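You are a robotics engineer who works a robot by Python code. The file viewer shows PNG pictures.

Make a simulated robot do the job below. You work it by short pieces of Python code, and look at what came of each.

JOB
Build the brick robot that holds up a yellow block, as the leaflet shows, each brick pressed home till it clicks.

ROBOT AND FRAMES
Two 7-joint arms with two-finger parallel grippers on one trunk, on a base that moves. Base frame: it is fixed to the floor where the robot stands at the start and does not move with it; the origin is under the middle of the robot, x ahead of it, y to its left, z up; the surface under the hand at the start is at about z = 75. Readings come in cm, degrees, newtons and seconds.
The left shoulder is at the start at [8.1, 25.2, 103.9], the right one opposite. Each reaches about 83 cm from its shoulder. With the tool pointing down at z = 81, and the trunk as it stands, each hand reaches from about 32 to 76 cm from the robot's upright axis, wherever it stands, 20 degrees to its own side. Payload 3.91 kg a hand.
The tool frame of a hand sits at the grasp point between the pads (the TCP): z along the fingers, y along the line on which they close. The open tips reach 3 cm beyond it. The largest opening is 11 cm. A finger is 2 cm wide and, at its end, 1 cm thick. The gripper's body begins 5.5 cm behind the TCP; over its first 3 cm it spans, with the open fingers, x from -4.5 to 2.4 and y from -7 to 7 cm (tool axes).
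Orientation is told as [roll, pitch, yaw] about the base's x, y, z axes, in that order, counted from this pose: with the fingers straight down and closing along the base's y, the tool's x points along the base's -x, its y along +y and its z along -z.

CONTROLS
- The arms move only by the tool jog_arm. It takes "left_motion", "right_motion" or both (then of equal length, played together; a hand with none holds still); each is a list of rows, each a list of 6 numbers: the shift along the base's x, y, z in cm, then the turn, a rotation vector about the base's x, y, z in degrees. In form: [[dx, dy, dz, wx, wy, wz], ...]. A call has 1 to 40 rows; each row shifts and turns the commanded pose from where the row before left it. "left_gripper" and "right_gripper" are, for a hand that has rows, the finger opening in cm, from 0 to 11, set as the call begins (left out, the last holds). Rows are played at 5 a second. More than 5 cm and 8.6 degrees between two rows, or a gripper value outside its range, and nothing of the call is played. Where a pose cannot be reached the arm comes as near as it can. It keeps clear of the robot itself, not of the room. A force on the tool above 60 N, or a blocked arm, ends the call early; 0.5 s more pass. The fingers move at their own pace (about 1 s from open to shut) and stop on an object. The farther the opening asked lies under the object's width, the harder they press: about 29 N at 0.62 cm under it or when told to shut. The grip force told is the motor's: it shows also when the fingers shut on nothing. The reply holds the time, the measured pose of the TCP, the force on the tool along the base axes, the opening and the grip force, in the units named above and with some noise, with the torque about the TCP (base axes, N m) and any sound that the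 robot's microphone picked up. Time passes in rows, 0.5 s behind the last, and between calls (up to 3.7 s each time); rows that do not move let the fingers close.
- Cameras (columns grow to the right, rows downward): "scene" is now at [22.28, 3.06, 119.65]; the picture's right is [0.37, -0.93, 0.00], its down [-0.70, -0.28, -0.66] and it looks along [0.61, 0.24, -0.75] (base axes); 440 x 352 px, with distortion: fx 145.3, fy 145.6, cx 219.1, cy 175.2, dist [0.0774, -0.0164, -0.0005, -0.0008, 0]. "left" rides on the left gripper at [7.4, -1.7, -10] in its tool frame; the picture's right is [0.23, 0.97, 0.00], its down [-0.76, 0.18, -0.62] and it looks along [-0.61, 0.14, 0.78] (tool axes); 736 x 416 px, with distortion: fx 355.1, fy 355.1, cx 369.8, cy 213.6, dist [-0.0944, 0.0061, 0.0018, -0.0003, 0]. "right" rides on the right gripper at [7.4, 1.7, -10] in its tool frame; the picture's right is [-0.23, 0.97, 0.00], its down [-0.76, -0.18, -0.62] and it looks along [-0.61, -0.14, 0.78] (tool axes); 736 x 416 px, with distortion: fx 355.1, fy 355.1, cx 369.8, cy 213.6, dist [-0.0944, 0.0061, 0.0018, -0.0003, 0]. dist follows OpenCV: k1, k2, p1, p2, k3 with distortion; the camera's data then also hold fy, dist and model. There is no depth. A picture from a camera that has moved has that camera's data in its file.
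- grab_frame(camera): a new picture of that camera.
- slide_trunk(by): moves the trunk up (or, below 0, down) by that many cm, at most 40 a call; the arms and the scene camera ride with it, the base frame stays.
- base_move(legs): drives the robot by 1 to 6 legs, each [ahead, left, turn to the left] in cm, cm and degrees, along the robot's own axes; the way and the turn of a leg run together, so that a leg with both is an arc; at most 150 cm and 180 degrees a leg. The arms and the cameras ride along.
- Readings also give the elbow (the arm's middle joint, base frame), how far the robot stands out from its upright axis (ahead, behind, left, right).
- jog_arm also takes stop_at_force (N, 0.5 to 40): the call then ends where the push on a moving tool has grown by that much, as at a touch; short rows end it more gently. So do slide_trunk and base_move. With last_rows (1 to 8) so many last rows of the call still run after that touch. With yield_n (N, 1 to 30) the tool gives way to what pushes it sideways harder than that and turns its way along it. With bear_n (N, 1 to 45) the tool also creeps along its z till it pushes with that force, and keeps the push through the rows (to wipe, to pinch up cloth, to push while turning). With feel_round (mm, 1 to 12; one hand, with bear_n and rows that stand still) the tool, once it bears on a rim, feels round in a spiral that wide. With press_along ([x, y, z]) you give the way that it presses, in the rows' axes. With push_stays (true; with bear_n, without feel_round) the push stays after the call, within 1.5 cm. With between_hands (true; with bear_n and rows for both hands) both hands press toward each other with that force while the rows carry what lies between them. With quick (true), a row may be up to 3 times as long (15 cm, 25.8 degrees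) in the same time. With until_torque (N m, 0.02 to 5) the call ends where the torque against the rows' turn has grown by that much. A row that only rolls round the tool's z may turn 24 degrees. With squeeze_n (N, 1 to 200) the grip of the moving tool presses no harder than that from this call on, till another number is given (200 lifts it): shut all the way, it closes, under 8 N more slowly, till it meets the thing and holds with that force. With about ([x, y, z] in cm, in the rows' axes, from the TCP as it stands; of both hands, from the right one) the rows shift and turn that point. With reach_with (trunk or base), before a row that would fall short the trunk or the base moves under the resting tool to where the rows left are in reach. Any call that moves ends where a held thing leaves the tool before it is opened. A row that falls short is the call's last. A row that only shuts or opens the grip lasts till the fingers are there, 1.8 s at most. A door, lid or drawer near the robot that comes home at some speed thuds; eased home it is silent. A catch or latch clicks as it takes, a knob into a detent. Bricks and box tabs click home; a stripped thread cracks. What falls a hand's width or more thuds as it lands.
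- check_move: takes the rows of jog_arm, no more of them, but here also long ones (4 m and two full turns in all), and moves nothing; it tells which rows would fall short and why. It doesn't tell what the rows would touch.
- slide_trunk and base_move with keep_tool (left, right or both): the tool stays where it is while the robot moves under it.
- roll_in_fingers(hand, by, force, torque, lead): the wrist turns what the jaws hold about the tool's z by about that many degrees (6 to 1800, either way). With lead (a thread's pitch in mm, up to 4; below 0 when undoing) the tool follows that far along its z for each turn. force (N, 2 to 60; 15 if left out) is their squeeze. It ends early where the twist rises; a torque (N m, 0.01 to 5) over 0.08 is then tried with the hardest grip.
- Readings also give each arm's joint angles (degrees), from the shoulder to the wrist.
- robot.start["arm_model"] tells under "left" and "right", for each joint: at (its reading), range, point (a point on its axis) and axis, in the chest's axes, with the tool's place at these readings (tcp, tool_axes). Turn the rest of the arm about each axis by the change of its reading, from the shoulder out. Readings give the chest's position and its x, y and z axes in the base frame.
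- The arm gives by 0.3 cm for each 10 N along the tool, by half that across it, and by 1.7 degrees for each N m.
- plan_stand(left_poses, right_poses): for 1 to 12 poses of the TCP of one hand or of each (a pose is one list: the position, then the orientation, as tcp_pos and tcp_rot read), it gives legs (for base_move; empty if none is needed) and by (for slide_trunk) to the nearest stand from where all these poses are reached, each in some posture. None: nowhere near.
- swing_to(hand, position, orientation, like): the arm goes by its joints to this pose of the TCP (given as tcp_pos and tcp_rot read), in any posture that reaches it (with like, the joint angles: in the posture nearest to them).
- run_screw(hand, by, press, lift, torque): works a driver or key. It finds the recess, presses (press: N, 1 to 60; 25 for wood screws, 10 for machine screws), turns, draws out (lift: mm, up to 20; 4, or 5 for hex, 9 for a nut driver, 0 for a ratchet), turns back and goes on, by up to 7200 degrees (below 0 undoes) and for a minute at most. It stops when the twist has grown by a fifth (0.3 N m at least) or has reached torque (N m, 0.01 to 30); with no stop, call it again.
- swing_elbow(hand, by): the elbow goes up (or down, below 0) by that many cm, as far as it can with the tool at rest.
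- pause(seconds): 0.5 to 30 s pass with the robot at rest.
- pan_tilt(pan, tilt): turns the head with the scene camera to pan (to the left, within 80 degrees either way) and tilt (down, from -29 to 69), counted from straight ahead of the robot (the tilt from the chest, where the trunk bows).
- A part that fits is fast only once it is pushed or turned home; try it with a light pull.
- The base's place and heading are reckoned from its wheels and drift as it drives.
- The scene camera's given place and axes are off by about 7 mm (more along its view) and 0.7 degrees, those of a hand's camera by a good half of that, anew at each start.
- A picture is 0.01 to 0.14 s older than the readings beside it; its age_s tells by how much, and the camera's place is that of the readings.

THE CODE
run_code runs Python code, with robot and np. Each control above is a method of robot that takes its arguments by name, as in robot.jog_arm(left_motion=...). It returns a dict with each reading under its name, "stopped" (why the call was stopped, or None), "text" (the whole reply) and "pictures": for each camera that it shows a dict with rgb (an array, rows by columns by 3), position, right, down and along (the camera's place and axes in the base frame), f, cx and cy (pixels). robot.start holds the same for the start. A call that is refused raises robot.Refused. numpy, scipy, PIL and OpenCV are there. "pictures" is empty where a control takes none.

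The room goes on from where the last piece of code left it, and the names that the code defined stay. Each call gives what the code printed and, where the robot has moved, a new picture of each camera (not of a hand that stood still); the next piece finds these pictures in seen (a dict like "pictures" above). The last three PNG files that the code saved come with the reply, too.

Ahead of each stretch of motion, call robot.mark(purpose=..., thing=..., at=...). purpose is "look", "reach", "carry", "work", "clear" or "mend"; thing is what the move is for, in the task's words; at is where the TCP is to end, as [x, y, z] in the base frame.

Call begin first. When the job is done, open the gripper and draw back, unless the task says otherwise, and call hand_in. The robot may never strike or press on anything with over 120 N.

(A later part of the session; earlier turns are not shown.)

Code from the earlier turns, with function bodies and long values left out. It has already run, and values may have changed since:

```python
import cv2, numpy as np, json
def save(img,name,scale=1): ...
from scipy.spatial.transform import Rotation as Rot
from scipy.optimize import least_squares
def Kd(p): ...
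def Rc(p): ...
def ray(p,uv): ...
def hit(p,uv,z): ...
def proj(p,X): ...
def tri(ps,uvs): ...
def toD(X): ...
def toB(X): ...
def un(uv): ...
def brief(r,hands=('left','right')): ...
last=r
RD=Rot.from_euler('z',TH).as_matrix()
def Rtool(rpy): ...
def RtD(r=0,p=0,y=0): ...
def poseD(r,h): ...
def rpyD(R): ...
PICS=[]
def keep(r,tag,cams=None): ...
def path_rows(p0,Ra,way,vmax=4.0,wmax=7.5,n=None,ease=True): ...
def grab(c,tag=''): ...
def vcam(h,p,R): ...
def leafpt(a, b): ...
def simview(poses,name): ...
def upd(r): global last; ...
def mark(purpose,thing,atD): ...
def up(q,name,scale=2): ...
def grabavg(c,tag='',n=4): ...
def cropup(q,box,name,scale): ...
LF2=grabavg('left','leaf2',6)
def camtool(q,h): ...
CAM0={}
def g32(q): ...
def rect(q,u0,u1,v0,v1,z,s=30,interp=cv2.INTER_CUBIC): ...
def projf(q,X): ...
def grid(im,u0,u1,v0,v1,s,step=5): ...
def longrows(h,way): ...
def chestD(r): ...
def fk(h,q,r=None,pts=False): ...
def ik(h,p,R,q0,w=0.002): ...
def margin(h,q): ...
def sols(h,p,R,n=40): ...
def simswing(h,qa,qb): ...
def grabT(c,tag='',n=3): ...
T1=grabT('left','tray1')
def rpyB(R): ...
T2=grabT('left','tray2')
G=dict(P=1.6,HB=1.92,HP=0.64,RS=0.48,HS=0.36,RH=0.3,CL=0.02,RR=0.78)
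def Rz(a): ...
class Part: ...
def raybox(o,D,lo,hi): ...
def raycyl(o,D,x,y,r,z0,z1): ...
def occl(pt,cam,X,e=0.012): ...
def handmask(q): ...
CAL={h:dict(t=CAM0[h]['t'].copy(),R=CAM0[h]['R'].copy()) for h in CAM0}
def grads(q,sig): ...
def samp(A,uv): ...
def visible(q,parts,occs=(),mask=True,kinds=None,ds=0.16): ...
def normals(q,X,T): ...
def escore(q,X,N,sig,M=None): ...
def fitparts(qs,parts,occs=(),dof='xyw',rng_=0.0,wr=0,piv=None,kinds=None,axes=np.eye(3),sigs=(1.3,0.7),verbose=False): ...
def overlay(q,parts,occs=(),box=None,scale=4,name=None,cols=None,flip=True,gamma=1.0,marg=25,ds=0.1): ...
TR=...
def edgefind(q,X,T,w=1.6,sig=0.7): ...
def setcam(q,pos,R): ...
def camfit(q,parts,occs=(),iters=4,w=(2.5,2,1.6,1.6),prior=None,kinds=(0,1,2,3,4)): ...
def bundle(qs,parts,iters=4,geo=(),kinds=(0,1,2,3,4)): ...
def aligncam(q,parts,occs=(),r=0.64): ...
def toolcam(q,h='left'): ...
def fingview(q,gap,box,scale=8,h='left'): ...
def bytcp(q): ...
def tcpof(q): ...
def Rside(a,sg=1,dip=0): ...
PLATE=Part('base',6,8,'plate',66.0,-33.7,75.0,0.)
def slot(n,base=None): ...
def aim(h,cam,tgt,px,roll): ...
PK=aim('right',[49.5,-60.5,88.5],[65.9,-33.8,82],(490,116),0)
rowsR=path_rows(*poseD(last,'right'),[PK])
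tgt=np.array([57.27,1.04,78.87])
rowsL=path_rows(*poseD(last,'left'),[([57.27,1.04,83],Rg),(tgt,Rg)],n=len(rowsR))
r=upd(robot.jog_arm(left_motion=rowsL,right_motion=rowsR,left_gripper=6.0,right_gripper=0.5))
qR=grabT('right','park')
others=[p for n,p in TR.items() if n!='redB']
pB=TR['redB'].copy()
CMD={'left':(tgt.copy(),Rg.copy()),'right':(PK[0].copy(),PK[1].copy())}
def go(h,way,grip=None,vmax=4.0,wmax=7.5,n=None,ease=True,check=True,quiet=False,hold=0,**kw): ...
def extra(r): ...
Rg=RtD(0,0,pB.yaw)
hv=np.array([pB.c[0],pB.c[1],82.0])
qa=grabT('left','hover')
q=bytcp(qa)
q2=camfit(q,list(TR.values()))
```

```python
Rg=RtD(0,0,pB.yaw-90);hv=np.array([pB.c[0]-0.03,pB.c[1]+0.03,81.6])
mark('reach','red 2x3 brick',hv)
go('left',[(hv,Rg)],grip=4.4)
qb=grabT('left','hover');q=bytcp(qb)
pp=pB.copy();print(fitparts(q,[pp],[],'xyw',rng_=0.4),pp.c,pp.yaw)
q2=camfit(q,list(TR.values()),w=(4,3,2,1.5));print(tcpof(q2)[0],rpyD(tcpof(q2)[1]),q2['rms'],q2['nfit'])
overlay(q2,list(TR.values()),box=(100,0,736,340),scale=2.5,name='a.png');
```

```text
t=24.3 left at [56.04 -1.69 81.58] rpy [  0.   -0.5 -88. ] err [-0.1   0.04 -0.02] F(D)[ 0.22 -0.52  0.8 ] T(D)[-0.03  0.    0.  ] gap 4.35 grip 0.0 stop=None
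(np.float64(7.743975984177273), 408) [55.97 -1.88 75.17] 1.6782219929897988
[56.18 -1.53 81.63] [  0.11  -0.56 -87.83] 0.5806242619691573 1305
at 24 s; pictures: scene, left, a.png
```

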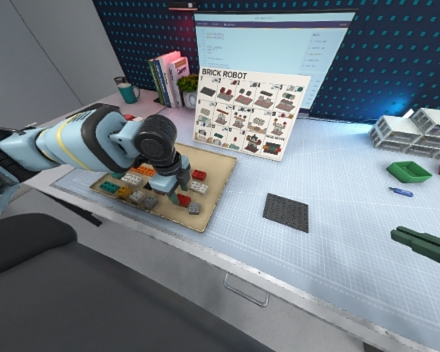

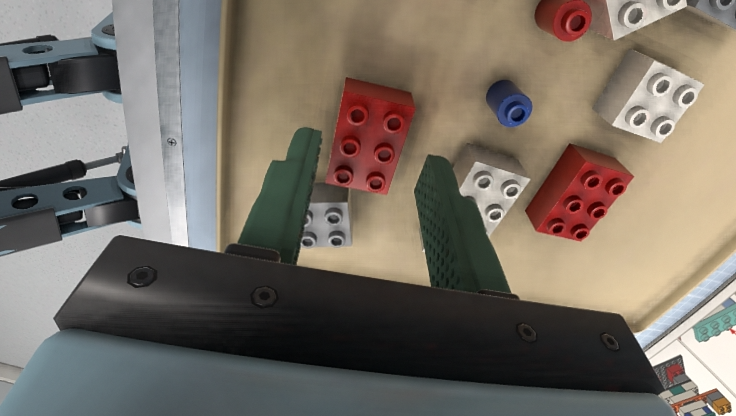

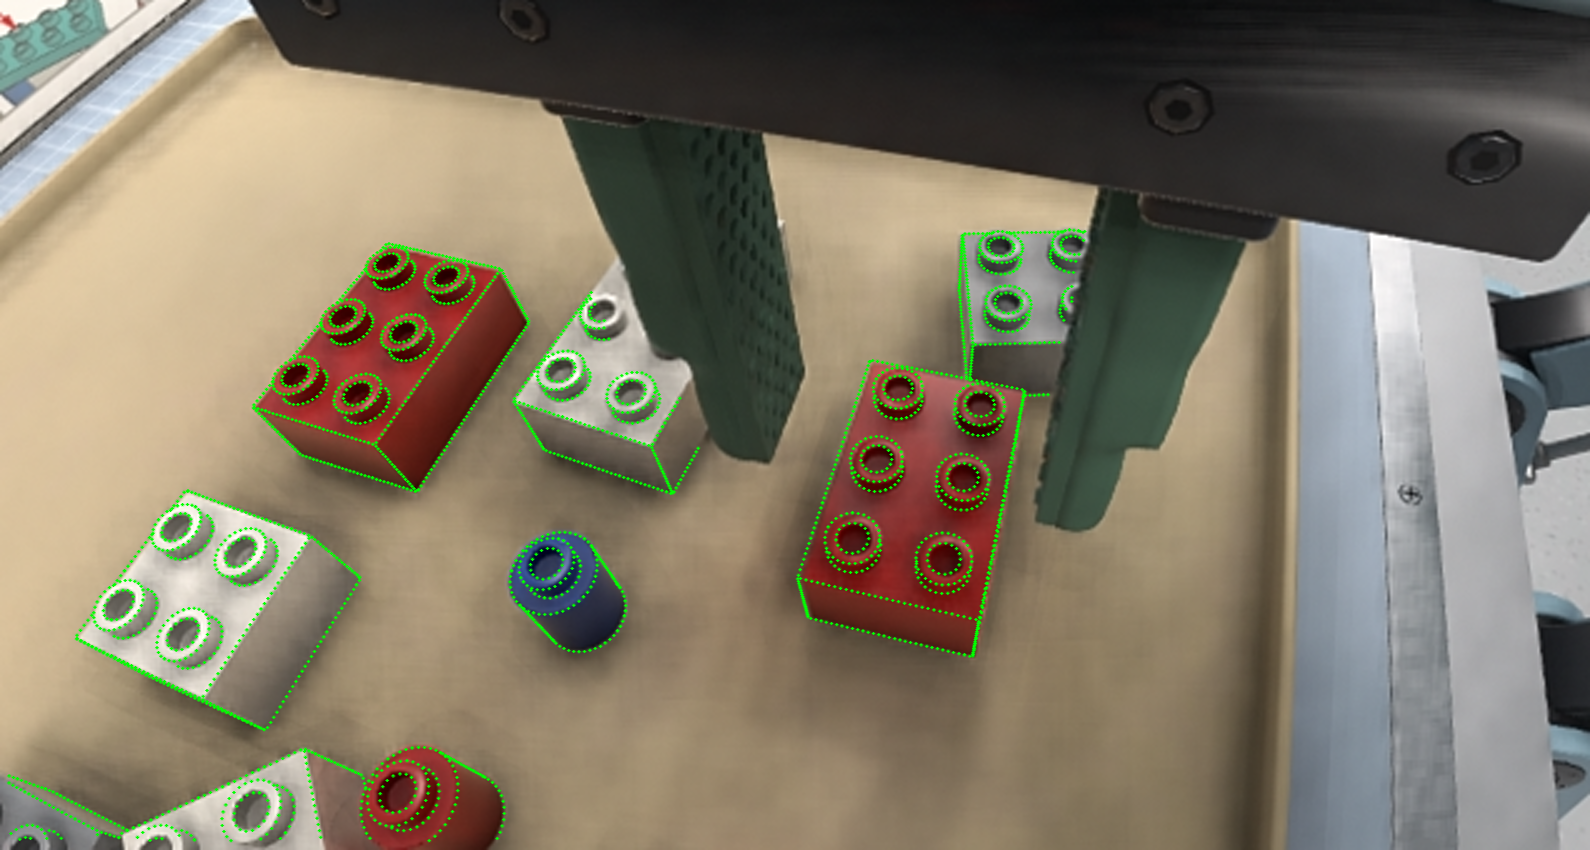

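```python
HE=[]
def addHE(qf,tcp): HE.append((qf['position'].copy(),Rc(qf),tcp[0].copy(),tcp[1].copy()))
addHE(camfit(bytcp(T1),[p for n,p in TR.items() if n!='redB']),T1['tcp'])
addHE(camfit(bytcp(T2),[p for n,p in TR.items() if n!='redB']),T2['tcp'])
qc=[x for x in PICS if x['tag']=='pre'][0];addHE(camfit(bytcp(qc),list(TR.values())),qc['tcp'])
addHE(camfit(bytcp(qa),list(TR.values())),qa['tcp']);addHE(q2,qb['tcp'])
def handeye(tz=-10.24,apply=True):
    def res(x):
        t=np.array([x[0],x[1],tz]);R=Rot.from_rotvec(np.radians(x[2:5])).as_matrix()@CAM0['left']['R'];m=x[5:8];Rm=Rz(x[8]);c=np.array([60,5,75.]);out=[]
        for pc,Rcam,p,Rt in HE:
            pc2=Rm@(pc-c)+c+m;Rt2=Rm@Rcam@R.T;p2=pc2-Rt2@t
            out+=list((p2+3*Rt2[:,2]-p-3*Rt[:,2])/0.06)+list(np.degrees(Rot.from_matrix(Rt2@Rt.T).as_rotvec())/0.12)
        return np.array(out)
    s=least_squares(res,[7.4,-1.7,0,0,0,0,0,0,0]);x=s.x
    print(x);print(s.fun.reshape(-1,6)*[.06,.06,.06,.12,.12,.12])
    if apply:
        CAL['left']=dict(t=np.array([x[0],x[1],tz]),R=Rot.from_rotvec(np.radians(x[2:5])).as_matrix()@CAM0['left']['R'])
        c=np.array([60,5,75.]);Rm=Rz(x[8])
        for p in TR.values(): p.c=Rm@(p.c-c)+c+x[5:8];p.R=Rm@p.R
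        for i,(pc,Rcam,p,Rt) in enumerate(HE): HE[i]=(Rm@(pc-c)+c+x[5:8],Rm@Rcam,p,Rt)
handeye()
print(TR['redB'].c)
a=fingview(T1,6.47,(215,105,315,235),7);b=fingview(T1,6.47,(425,145,525,275),7)
save(np.hstack([a,b]),'a.png')
a=fingview(LF2,11,(150,95,250,225),7);b=fingview(LF2,11,(470,155,570,285),7)
save(np.hstack([a,b]),'b.png')
```

```text
[ 7.56 -1.79 -0.3   0.03 -0.4  -0.15  0.05  0.22  0.26]
[[-0.04 -0.01 -0.07  0.07  0.03 -0.04]
 [ 0.06  0.   -0.01  0.07 -0.1   0.01]
 [ 0.04 -0.01  0.02  0.01  0.09 -0.02]
 [-0.07  0.01  0.03  0.02  0.07  0.02]
 [ 0.   -0.    0.03 -0.1   0.18  0.03]]
[56.05 -1.73 75.39]
at 24 s; pictures: a.png, b.png
```

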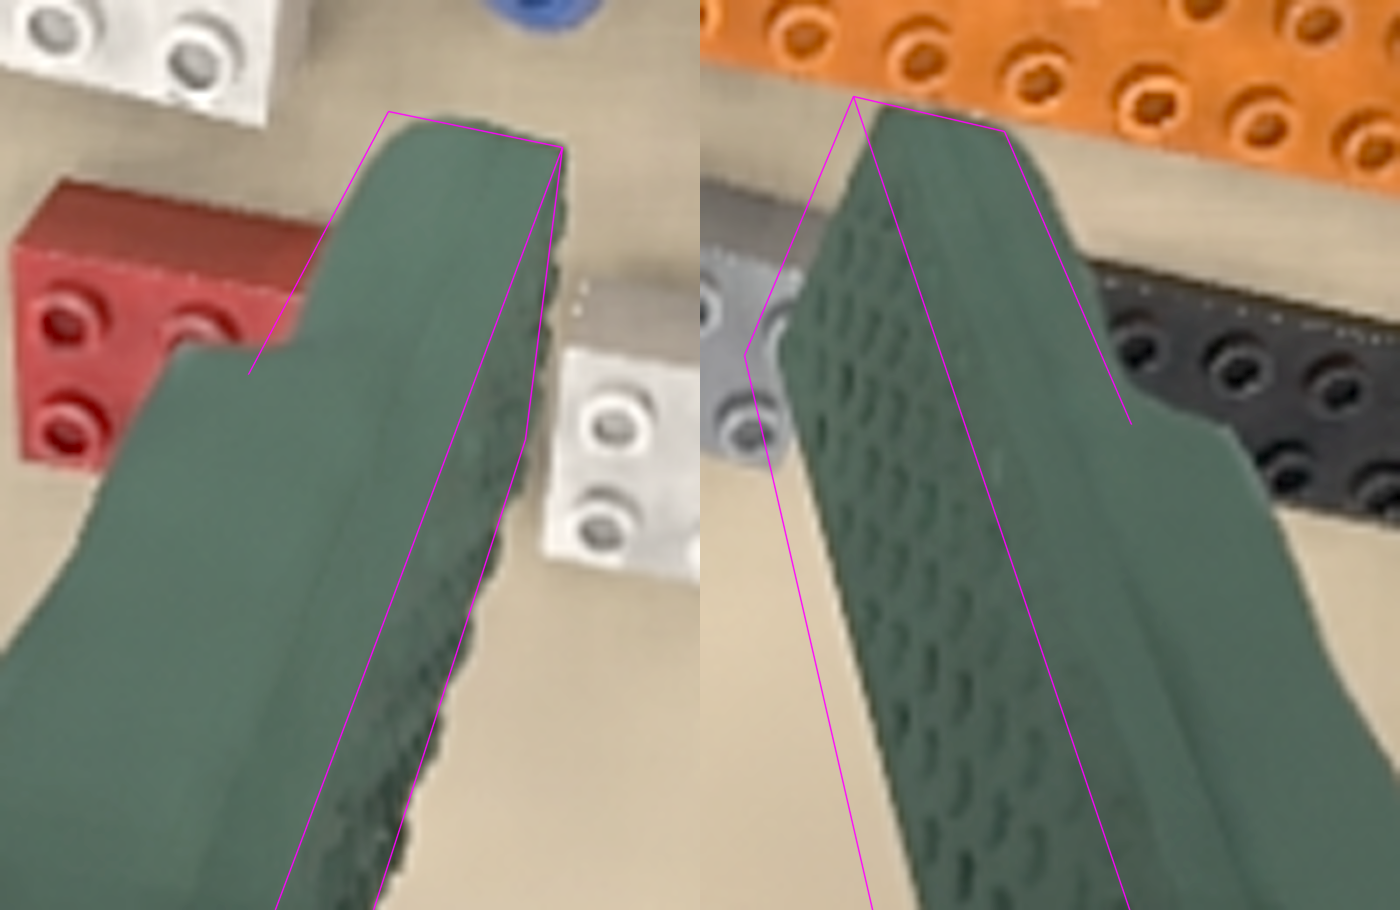

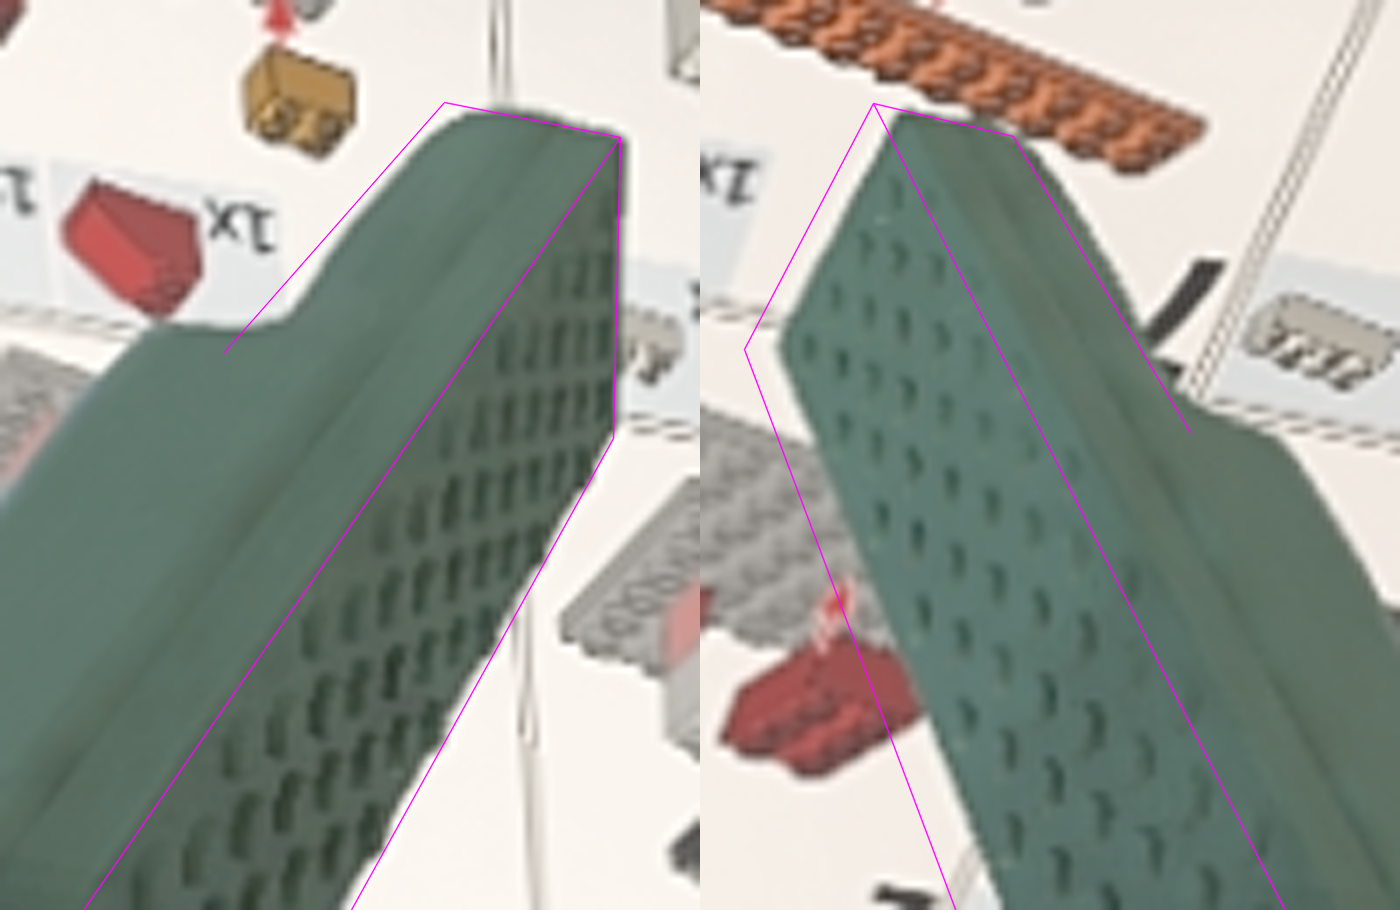

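```python
def grip(h,g,rows=1,quiet=False,**kw):
    r=upd(robot.jog_arm(**{h+'_motion':[[0.]*6]*rows,h+'_gripper':g},**kw));p,R=poseD(r,h)
    if not quiet: print(f"t={r['time']} {h} grip-> gap {r[h+'_finger_gap']} force {r[h+'_grip_force']} at {p} rpy {rpyD(R)} F(D){toD(r[h+'_ft_force'])[0]} stop={r['stopped']}")
    extra(r);return r
def inhand(q,part,dof='xyzrpw',occs=()):
    """fits part (desk frame) in picture q whose camera follows from the TCP reading; returns its pose in the tool frame"""
    p,R=q['tcp'];s=fitparts(q,[part],occs,dof)
    o=R.T@(part.c-p);Rr=R.T@part.R
    return o,Rr,s
pB=TR['redB']
tg=np.array([pB.c[0],pB.c[1],pB.c[2]+3.7]);mark('reach','red 2x3 brick',tg)
r=go('left',[(tg,Rg)],vmax=0.9,stop_at_force=8)
assert not r['stopped']
grip('left',0)
qg=bytcp(grabT('left','gripped'))
pp=pB.copy();print(fitparts(qg,[pp],[],'xyw',rng_=0.3),pp.c,pp.yaw)
o,Rr,s=inhand(qg,pp);print(o,Rot.from_matrix(Rr@np.diag([-1,1,-1.])).as_euler('zyx',degrees=True),s)
overlay(qg,[pp],name='a.png',marg=50,scale=5);
```

```text
t=25.7 left at [56.15 -1.61 79.01] rpy [  0.   -0.5 -87.9] err [ 0.1   0.12 -0.08] F(D)[ 0.06  0.41 -0.6 ] T(D)[-0.03 -0.02  0.01] gap 4.35 grip 0.0 stop=None
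t=26.5 left grip-> gap 3.04 force 29.3 at [56.14 -1.62 79.03] rpy [  0.   -0.5 -87.9] F(D)[-0.17  0.39  0.1 ] stop=None
(np.float64(8.055950140115721), 297) [56.24 -1.68 75.39] 2.0545349417512937
[-0.09  0.12  3.74] [-90.1    0.58  -0.16] (np.float64(8.283120658888688), 298)
at 27 s; pictures: scene, left, a.png
```

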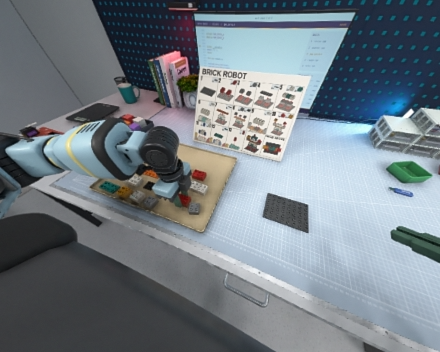

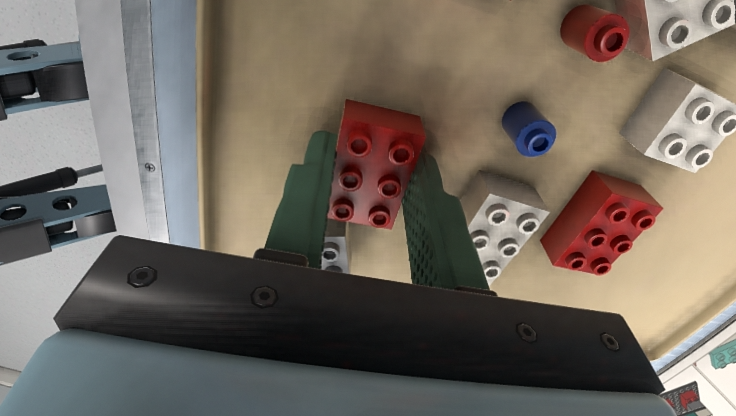

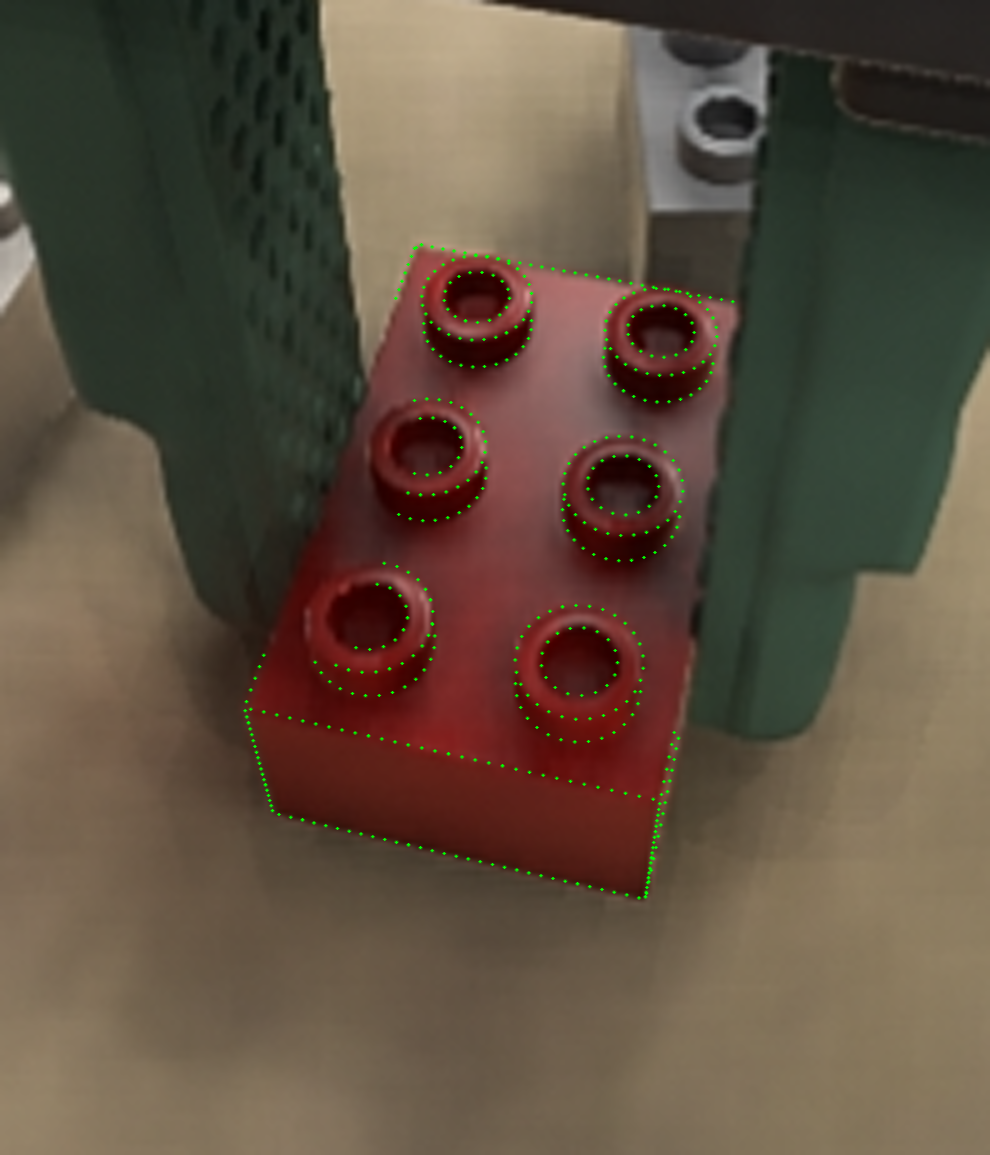

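```python
def geoscore(q,parts):
    X,T,K=visible(q,parts,ds=0.08);return escore(q,X,normals(q,X,T),0.7)
for k,vals in(('HS',[.32,.36,.4,.44,.48]),('RS',[.45,.47,.49,.51,.53]),('RH',[.26,.28,.3,.32])):
    sc=[]
    for v in vals:
        G[k]=v;x=pp.copy();fitparts(qg,[x],[],'xyz',sigs=(0.7,));sc.append(geoscore(qg,[x]))
    G[k]=vals[int(np.argmax(sc))];print(k,np.array(sc))
print(G)
YC=0.11
HELD={}
def sethold(q,part,name):
    x=part.copy();s=fitparts(q,[x],[],'xy' if x.kind=='round' else 'xyw',rng_=0.3);p,R=q['tcp']
    o=R.T@(x.c-p);Rr=R.T@x.R
    HELD.update(part=x,o=o,Rr=Rr,name=name);print('held',name,'o',o,'rel',Rot.from_matrix(Rr@np.diag([-1,1,-1.])).as_euler('zyx',degrees=True),s)
def heldnow(tcp):
    x=HELD['part'].copy();x.c=tcp[0]+tcp[1]@HELD['o'];x.R=tcp[1]@HELD['Rr'];return x
def goal(sl,turn,dz=0):
    Rt=sl.R@Rz(turn)@HELD['Rr'].T;return sl.c-Rt@HELD['o']+[0,0,dz],Rt
sethold(qg,pB,'redB');del TR['redB']
PLATE.c[2]=75.2
hvp,hvR=goal(slot('footR'),90,2.2);print(hvp,rpyD(hvR))
mark('carry','red 2x3 brick (right foot)',goal(slot('footR'),90)[0])
p0=CMD['left'][0]
go('left',[(p0+[0,0,3.2],Rg),(p0+[1.5,-6,5.0],RtD(0,0,-75)),(hvp+[-1,3.5,2],RtD(0,0,-6)),(hvp,hvR)])
qh=bytcp(grabT('left','hoverplate'));hb=heldnow(qh['tcp'])
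print(fitparts(qh,[PLATE],[hb],'xyw',rng_=0.7),PLATE.c,PLATE.yaw)
print(fitparts(qh,[PLATE],[hb],'xyzw'),PLATE.c,PLATE.yaw)
overlay(qh,[PLATE,hb],name='a.png',scale=4,cols=[(0,255,0),(0,255,255)],gamma=0.7);
```

```text
HS [7.77 8.18 8.39 8.39 8.15]
RS [8.33 8.39 7.83 7.   6.3 ]
RH [7.99 8.39 8.46 8.15]
{'P': 1.6, 'HB': 1.92, 'HP': 0.64, 'RS': 0.47, 'HS': 0.44, 'RH': 0.3, 'CL': 0.025, 'RR': 0.76}
held redB o [0.   0.09 3.64] rel [-89.86   0.5   -0.  ] (np.float64(7.6810346102746125), 302)
[ 65.09 -37.15  81.68] [ 0.   -0.5   0.87]
t=30.3 left at [ 65.16 -37.05  81.63] rpy [ 0.1 -1.   0.9] err [ 0.06  0.1  -0.05] F(D)[ 0.3  -0.34 -0.2 ] T(D)[0.04 0.01 0.02] gap 3.04 grip 28.8 stop=None
(np.float64(5.933961077385903), 1326) [ 65.5  -34.02  75.2 ] 0.23736896010842315
(np.float64(8.445439185859383), 1327) [ 65.65 -33.84  74.9 ] 0.4355939740251078
at 30 s; pictures: scene, left, a.png
```

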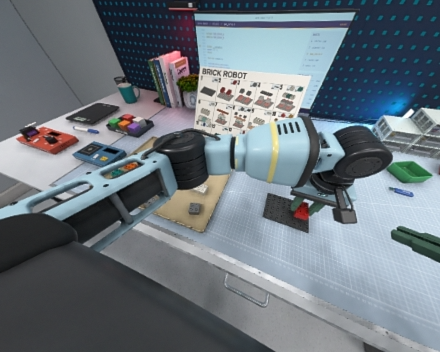

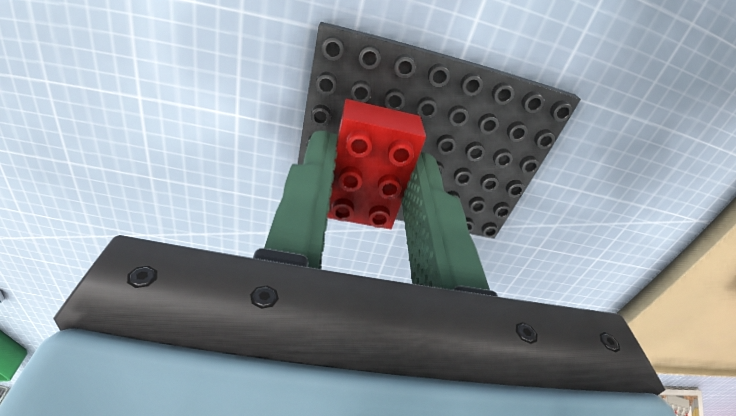

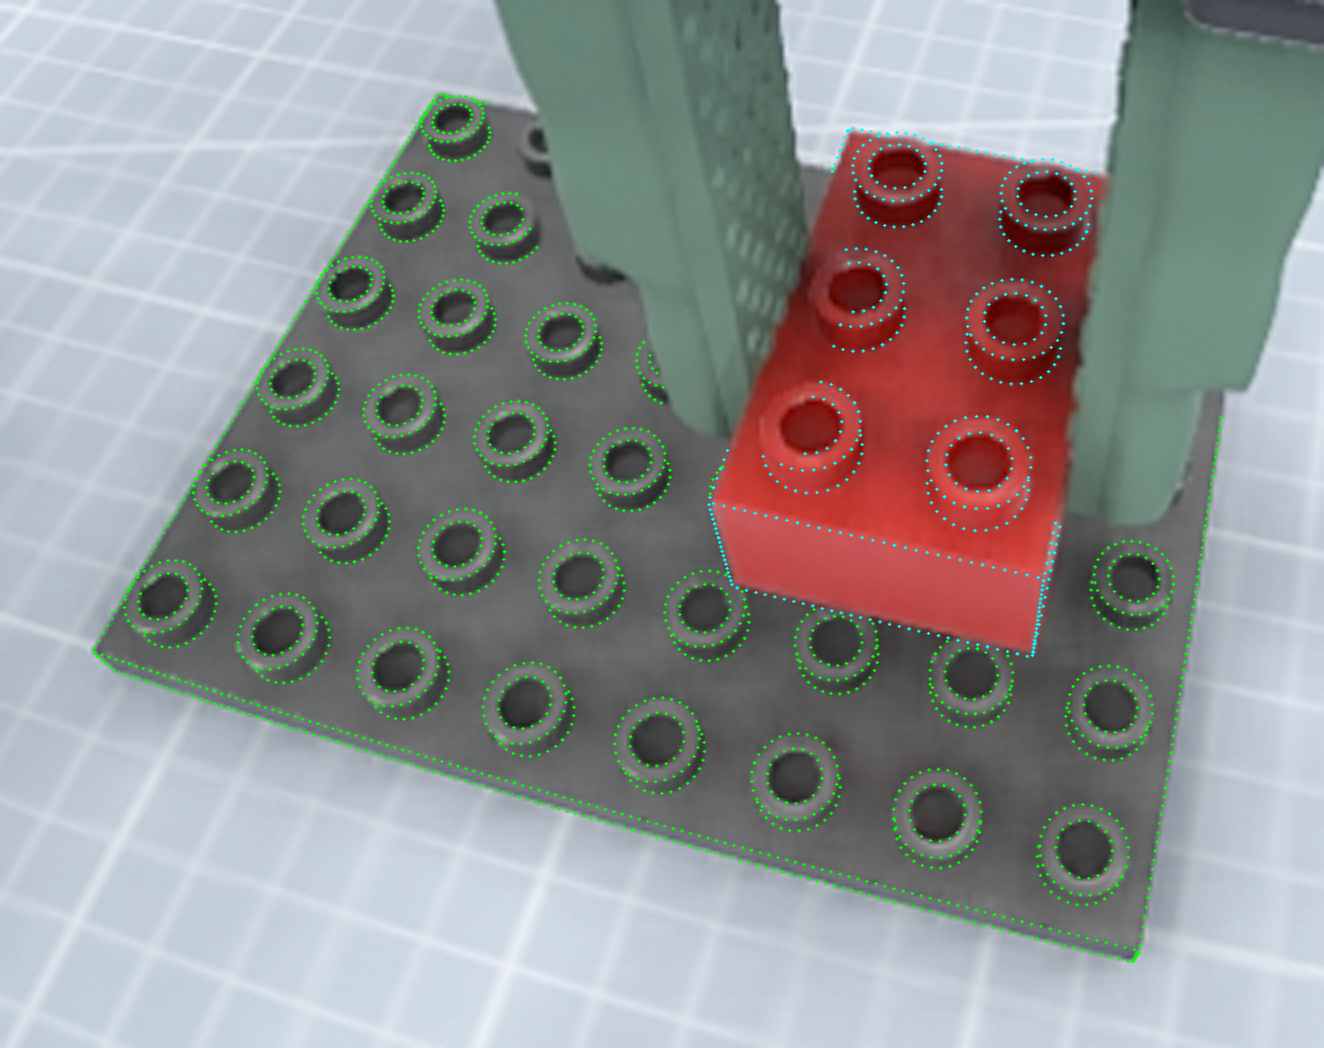

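```python
BUILT=[PLATE]
def relcmd(h,p,R):
    """command that should bring the reading to (p,R), with the present tracking error kept"""
    pr,Rr=poseD(last,h);pc,Rcm=CMD[h]
    return pc+(p-pr),R@Rr.T@Rcm
def offset(sl,turn):
    hb=heldnow(poseD(last,'left'));d=hb.c-sl.c;a=np.degrees(Rot.from_matrix(hb.R@(sl.R@Rz(turn)).T).as_rotvec())
    print('  brick - slot:',d,'turn',a);return d,a
def look(dof='xyw',rng_=0.0,show=None,hdof=None,scale=4,parts=None):
    q=bytcp(grabT('left','build'));hb=heldnow(q['tcp']) if HELD else None;oc=[hb] if hb else []
    c0=PLATE.c.copy();y0=PLATE.yaw
    s=fitparts(q,BUILT,oc,dof,rng_=rng_,piv=BUILT[-1].c)
    print('  model',PLATE.c,round(PLATE.yaw,2),'moved',PLATE.c-c0,round(PLATE.yaw-y0,2),'score',round(s[0],2),s[1])
    if hb and hdof:
        x=hb.copy();s=fitparts(q,[x],BUILT,hdof);print('  held moved (tool)',q['tcp'][1].T@(x.c-hb.c),np.degrees(Rot.from_matrix(hb.R.T@x.R).as_rotvec()),round(s[0],2));oc=[x]
        q['heldfit']=x
    if show: overlay(q,BUILT+oc,name=show,scale=scale,cols=[(0,255,0)]*len(BUILT)+[(0,255,255)],gamma=0.75,ds=0.14)
    return q
cp=[PLATE.copy()];print(fitparts(qh,cp,[hb],'xyzrpw'),cp[0].c,Rot.from_matrix(cp[0].R).as_euler('xyz',degrees=True))
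sl=slot('footR');offset(sl,90)
go('left',[relcmd('left',*goal(sl,90,0.75))],vmax=1.0,stop_at_force=6)
q=look('xyzw',hdof='xyw');sl=slot('footR');offset(sl,90);
```

```text
(np.float64(8.446020569053665), 1327) [ 65.65 -33.84  74.9 ] [-0.02 -0.09  0.43]
  brick - slot: [0.34 0.11 2.44] turn [ 0.11 -0.5   0.33]
t=31.4 left at [ 64.8  -37.31  80.1 ] rpy [ 0.  -0.5  0.6] err [ 0.02 -0.07  0.11] F(D)[-0.71 -0.68 -0.5 ] T(D)[ 0.02  0.   -0.03] gap 3.04 grip 28.8 stop=None
  model [ 65.53 -34.01  75.01] 0.18 moved [-0.12 -0.16  0.11] -0.25 score 8.66 1261
  held moved (tool) [ 0.01 -0.01 -0.  ] [ 0.   -0.    0.36] 7.09
  brick - slot: [ 0.09 -0.01  0.8 ] turn [ 0.   -0.    0.28]
at 31 s; pictures: scene, left
```

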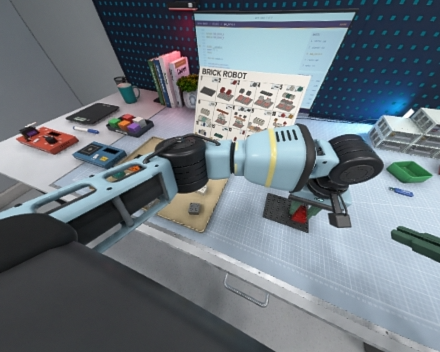

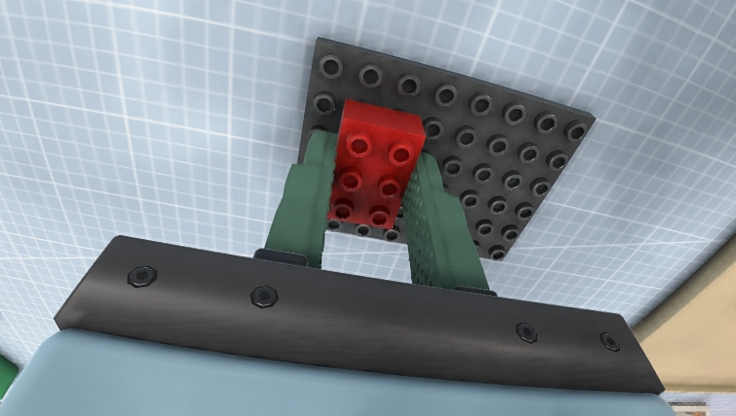

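```python
pg,Rg=relcmd('left',*goal(sl,90,0.0))
r=go('left',[(pg+[0,0,0.55],Rg),(pg+[0,0,-0.25],Rg)],n=5,ease=False,stop_at_force=6)
q=look('xyzw',hdof='xyzw');sl=slot('footR');offset(sl,90);
```

```text
t=32.8 left at [ 64.67 -37.29  79.63] rpy [-0.1 -0.6  0.2] err [0. 0. 0.] F(D)[-0.02 -0.32  0.  ] T(D)[-0.04  0.07  0.02] gap 3.04 grip 29.2 stop=stopped in row 5 (left hand): the force on the tool changed by as much as was asked; the commanded pose now lies on the row's line, as far along as the tool got
  >> stopped in row 5 (left hand): the force on the tool changed by as much as was asked; the commanded pose now lies on the row's line, as far along as the tool got
  model [ 65.57 -33.99  74.89] 0.26 moved [ 0.05  0.02 -0.12] 0.07 score 8.63 1261
  held moved (tool) [-0.07  0.02  0.12] [-0.   -0.    0.28] 7.18
  brick - slot: [-0.09 -0.01  0.46] turn [-0.1  -0.1  -0.19]
at 33 s; pictures: scene, left
```

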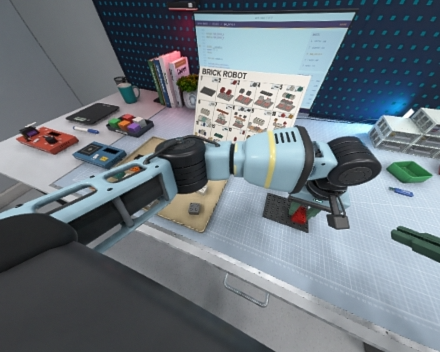

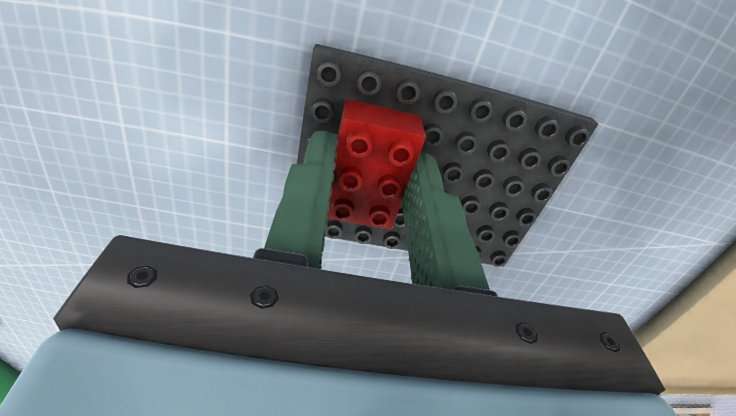

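```python
def press(h,F,rows=5,**kw):
    z0=poseD(last,h)[0]
    r=upd(robot.jog_arm(**{h+'_motion':[[0.]*6]*rows},bear_n=F,**kw));p,R=poseD(r,h)
    print(f"t={r['time']} press {F}: moved {p-z0} at {p} rpy {rpyD(R)} F(D){toD(r[h+'_ft_force'])[0]} mean {r.get(h+'_mean force')} T(D){toD(r[h+'_torque'])[0]} gap {r[h+'_finger_gap']} stop={r['stopped']}")
    extra(r);CMD[h]=(p,CMD[h][1]);return r
mark('work','red 2x3 brick (press home)',goal(sl,90)[0])
r=press('left',22)
print([k for k in r.keys()])
q=look('xyzw',hdof='xyzw',show='a.png');sl=slot('footR');offset(sl,90);
qR=grabT('right');save(np.ascontiguousarray(qR['rgb'][0:130,380:600][::-1,::-1]),'b.png',6)
```

```text
t=33.9 press 22: moved [-0.04  0.14 -0.24] at [ 64.63 -37.16  79.39] rpy [-0.1 -0.6  0.2] F(D)[-1.83  1.6  20.5 ] mean [-2.01, 0.5, 14.25] T(D)[ 0.13  0.08 -0.02] gap 3.04 stop=None
  >> heard: click
['stopped', 'text', 'time', 'left_tcp_pos', 'left_tcp_rot', 'left_ft_force', 'left_mean force', 'left_torque', 'left_finger_gap', 'left_grip_force', 'left_joint angles', 'left_elbow', 'right_tcp_pos', 'right_tcp_rot', 'right_ft_force', 'right_mean force', 'right_torque', 'right_finger_gap', 'right_grip_force', 'right_joint angles', 'right_elbow', "left joints allow a turn about the tool's z of", 'trunk travel left (down, up)', 'robot x, y, heading', 'stands out', 'chest position', 'chest axes', 'head pan, tilt', 'heard', 'pictures']
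  model [ 65.52 -33.85  74.98] 0.26 moved [-0.05  0.14  0.08] -0.0 score 8.72 1264
  held moved (tool) [-0.07  0.01  0.11] [-0.   -0.    0.15] 7.01
  brick - slot: [-0.08 -0.02  0.13] turn [-0.1  -0.1  -0.19]
at 34 s; pictures: scene, left, a.png, b.png
```

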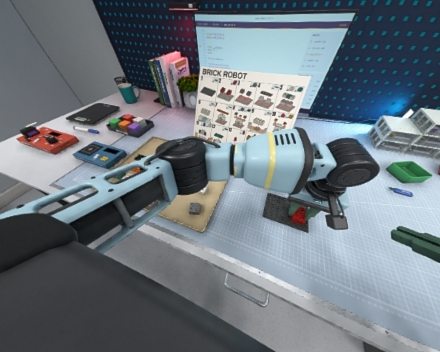

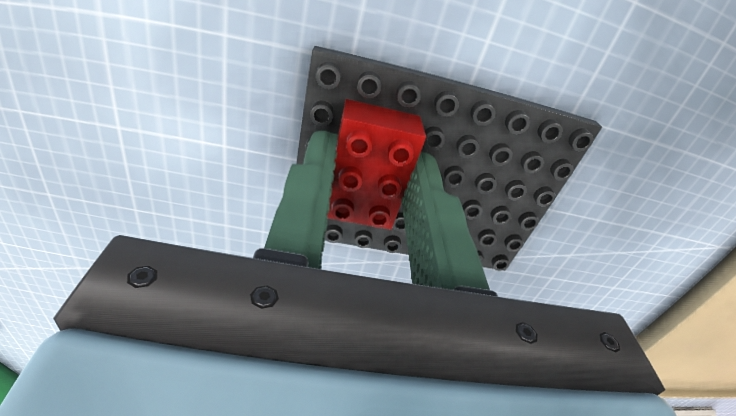

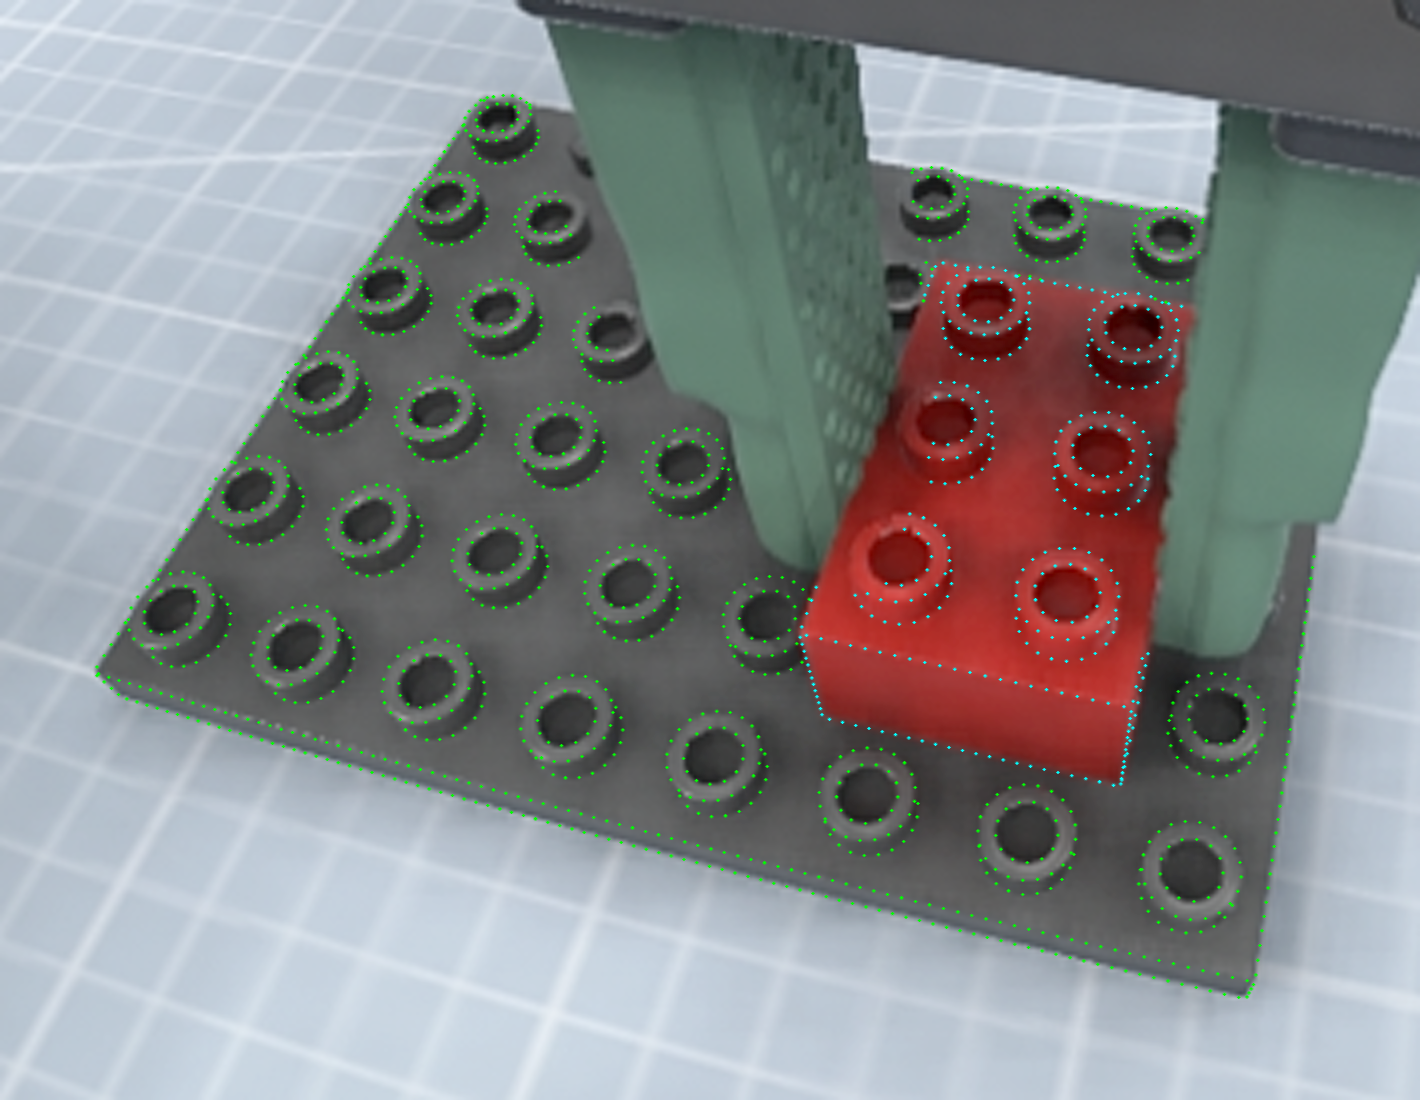

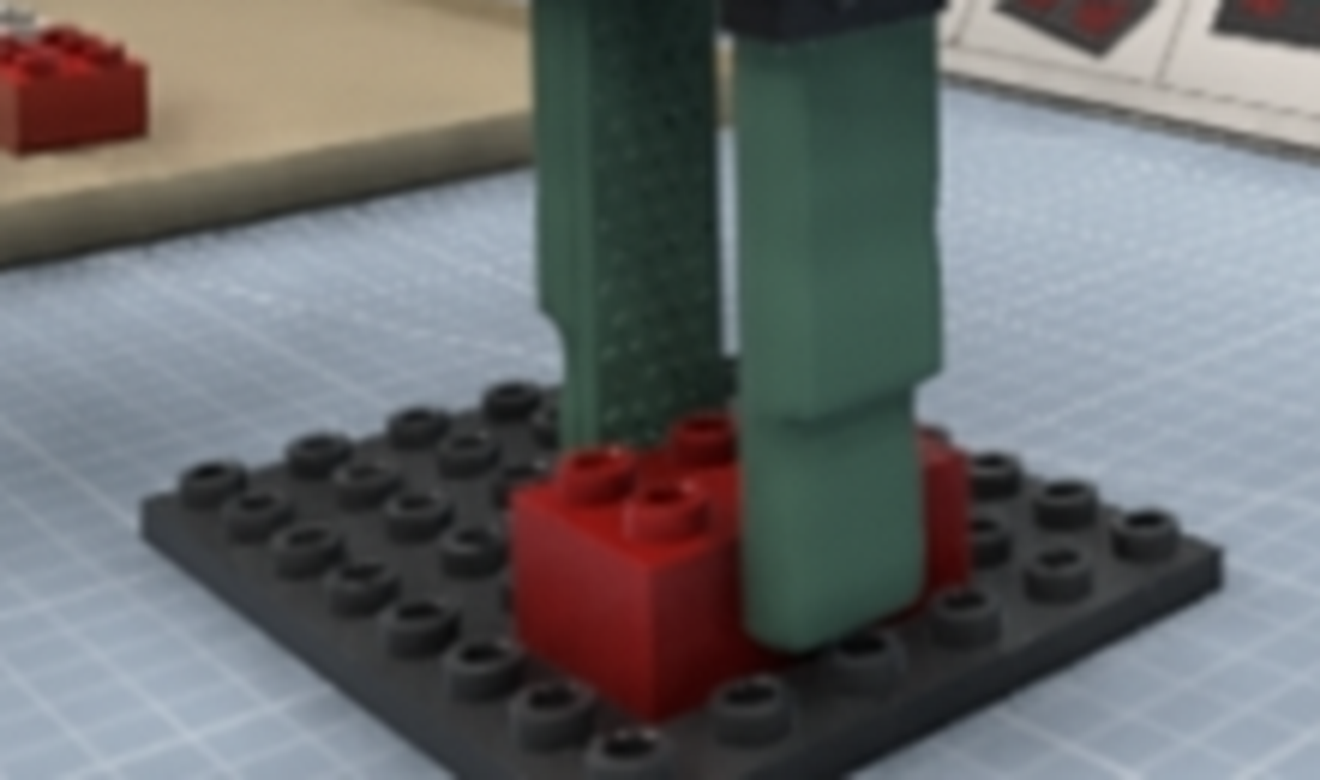

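```python
for p in TR.values(): p.c[2]=75.3
def sync(h='left'): CMD[h]=poseD(last,h)
def handpts(gap):
    L=[]
    for sg in(1,-1):
        for x in(-1,0,1):
            for y,z in((0,3),(0.5,3),(1,2.8),(0,2),(1,2),(0,1),(1,1),(1.9,.3),(1.9,-1),(1.9,-3),(0,0)): L.append((x,YC+sg*(gap/2+0.08+y),z))
    for x in(-4.5,-2,0,2.4):
        for y in np.linspace(-7,7,8): L.append((x,y,-5.5))
    return np.array(L)
def pdist(pt,X):
    Y=(X-pt.c)@pt.R;a,b=pt.half();H=pt.h+G['HS']
    if pt.kind=='round': d=np.c_[np.maximum(np.hypot(Y[:,0],Y[:,1])-G['RR'],0),np.maximum(np.abs(Y[:,2]-H/2)-H/2,0)]
    else: d=np.maximum(np.abs(Y-[0,0,H/2])-[a,b,H/2],0)
    return np.linalg.norm(d,axis=1).min()
def clearance(way,gap,held,vmax=4.0,wmax=7.5,skip=()):
    p,R=CMD['left'];rows=np.array(path_rows(p,R,way,vmax,wmax));H=handpts(gap)
    if held:
        a,b=HELD['part'].half();H=np.vstack([H,np.array([(x,y,0) for x in np.linspace(-a,a,5) for y in np.linspace(-b,b,11)])@HELD['Rr'].T+HELD['o']])
    out=[];obs=[x for x in list(TR.values())+BUILT if x not in skip]
    for r_ in rows:
        m=[]
        for k in range(3):
            p=p+RD.T@r_[:3]/3;R=Rot.from_rotvec(np.radians(RD.T@r_[3:]/3)).as_matrix()@R;X=H@R.T+p;m.append(min(pdist(o,X) for o in obs))
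        out.append(min(m))
    return np.array(out)
def yawof(R): return rpyD(R)[2]
def Rmix(Ra,Rb,f): return Rot.from_rotvec(Rot.from_matrix(Rb@Ra.T).as_rotvec()*f).as_matrix()@Ra
def topz(): return max(p.c[2]+p.h for p in BUILT)+G['HS']
def leave_to(name,turn,gap,rise=None,hz=6.4,opengap=None):
    """lets go of the placed brick and goes to hover over the next one"""
    sync();p0,Ra=CMD['left'];pt=TR[name];Rb=RtD(0,0,pt.yaw+turn)
    hv=pt.c+[0,0,hz-(1.28 if pt.kind=='plate' else 0)]-Rb@[0,YC,0]
    zs=max(topz()+3+1.6,p0[2]+2.6)
    d=hv-p0;d[2]=0;d/=np.linalg.norm(d)
    way=[(np.r_[p0[:2],p0[2]+2.2],Ra)]
    if zs>p0[2]+3.2: way.append((np.r_[p0[:2],zs-0.6],Ra))
    way+=[(np.r_[(p0+d*9)[:2],max(zs+0.6,83.5)],Rmix(Ra,Rb,0.2)),(np.r_[(hv-d*4.5)[:2],max(hv[2]+2.0,83.5)],Rmix(Ra,Rb,0.92)),(hv,Rb)]
    c=clearance(way,gap,False);print('clear',c.round(1))
    assert c[3:].min()>0.35,'path too near'
    mark('clear',HELD.get('label','brick'),way[0][0]) if HELD else None
    if HELD:
        grip('left',opengap or gap,quiet=True);HELD.clear()
    mark('reach',LABEL[name],hv-[0,0,2.7])
    go('left',way,grip=gap)
    return locate(name)
LABEL={'redA':'red 2x3 brick','greyA':'grey 2x2 brick','greyB':'grey 2x2 brick','greyC':'grey 2x2 brick','greyD':'grey 2x2 brick','black':'black 2x6 plate','whiteA':'white 2x2 brick','whiteB':'white 2x2 brick','whiteC':'white 2x2 brick',
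'teal':'teal 2x2 brick','white4A':'white 2x4 brick','white4B':'white 2x4 brick','orange':'orange 2x10 plate','dark':'dark 2x2 plate','yellow':'yellow block','slope':'red slope brick','blueA':'blue round brick','blueB':'blue round brick','tealP':'teal 2x4 plate','redR':'red round brick'}
def locate(name,show='a.png'):
    q=bytcp(grabT('left','hover '+name));pt=TR[name];c0=pt.c.copy()
    near=[p for p in TR.values() if np.linalg.norm(p.c-pt.c)<14];ref=near[0].copy()
    s=fitparts(q,near,[],'xyzw',rng_=0.32,piv=pt.c);Rm=near[0].R@ref.R.T;t=near[0].c-Rm@ref.c
    for p in TR.values():
        if p not in near: p.c=Rm@p.c+t;p.R=Rm@p.R
    c1=pt.c.copy();y1=pt.yaw;s2=fitparts(q,[pt],near,'xy' if pt.kind=='round' else 'xyw',rng_=0.3)
    print(f'  tray shift {c1-c0} score {s[0]:.1f}; {name} own shift {pt.c-c1} {pt.yaw-y1:.1f} score {s2[0]:.1f} n {s2[1]} -> {pt.c} {pt.yaw:.1f}')
    if show: overlay(q,near,box=(170,10,590,270),scale=3,name=show,ds=0.16,gamma=0.8)
    return s2[0]
BUILT.append(slot('footR'));HELD['label']='red 2x3 brick'
leave_to('redA',0,5.8,opengap=4.2);
```

```text
clear [1.  1.3 1.7 2.6 4.5 4.6 6.1 4.  3.4 3.  2.2 1.2]
t=38.4 left at [68.2  -1.95 80.56] rpy [0.  0.3 0.6] err [ 0.21 -0.05 -1.14] F(D)[0.58 0.09 0.1 ] T(D)[-0.01  0.03  0.  ] gap 5.75 grip 0.1 stop=None
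  tray shift [ 0.02 -0.03  0.01] score 7.8; redA own shift [ 0.02 -0.    0.  ] -0.2 score 8.1 n 386 -> [68.02 -1.82 75.31] 0.4
at 38 s; pictures: scene, left, a.png
```

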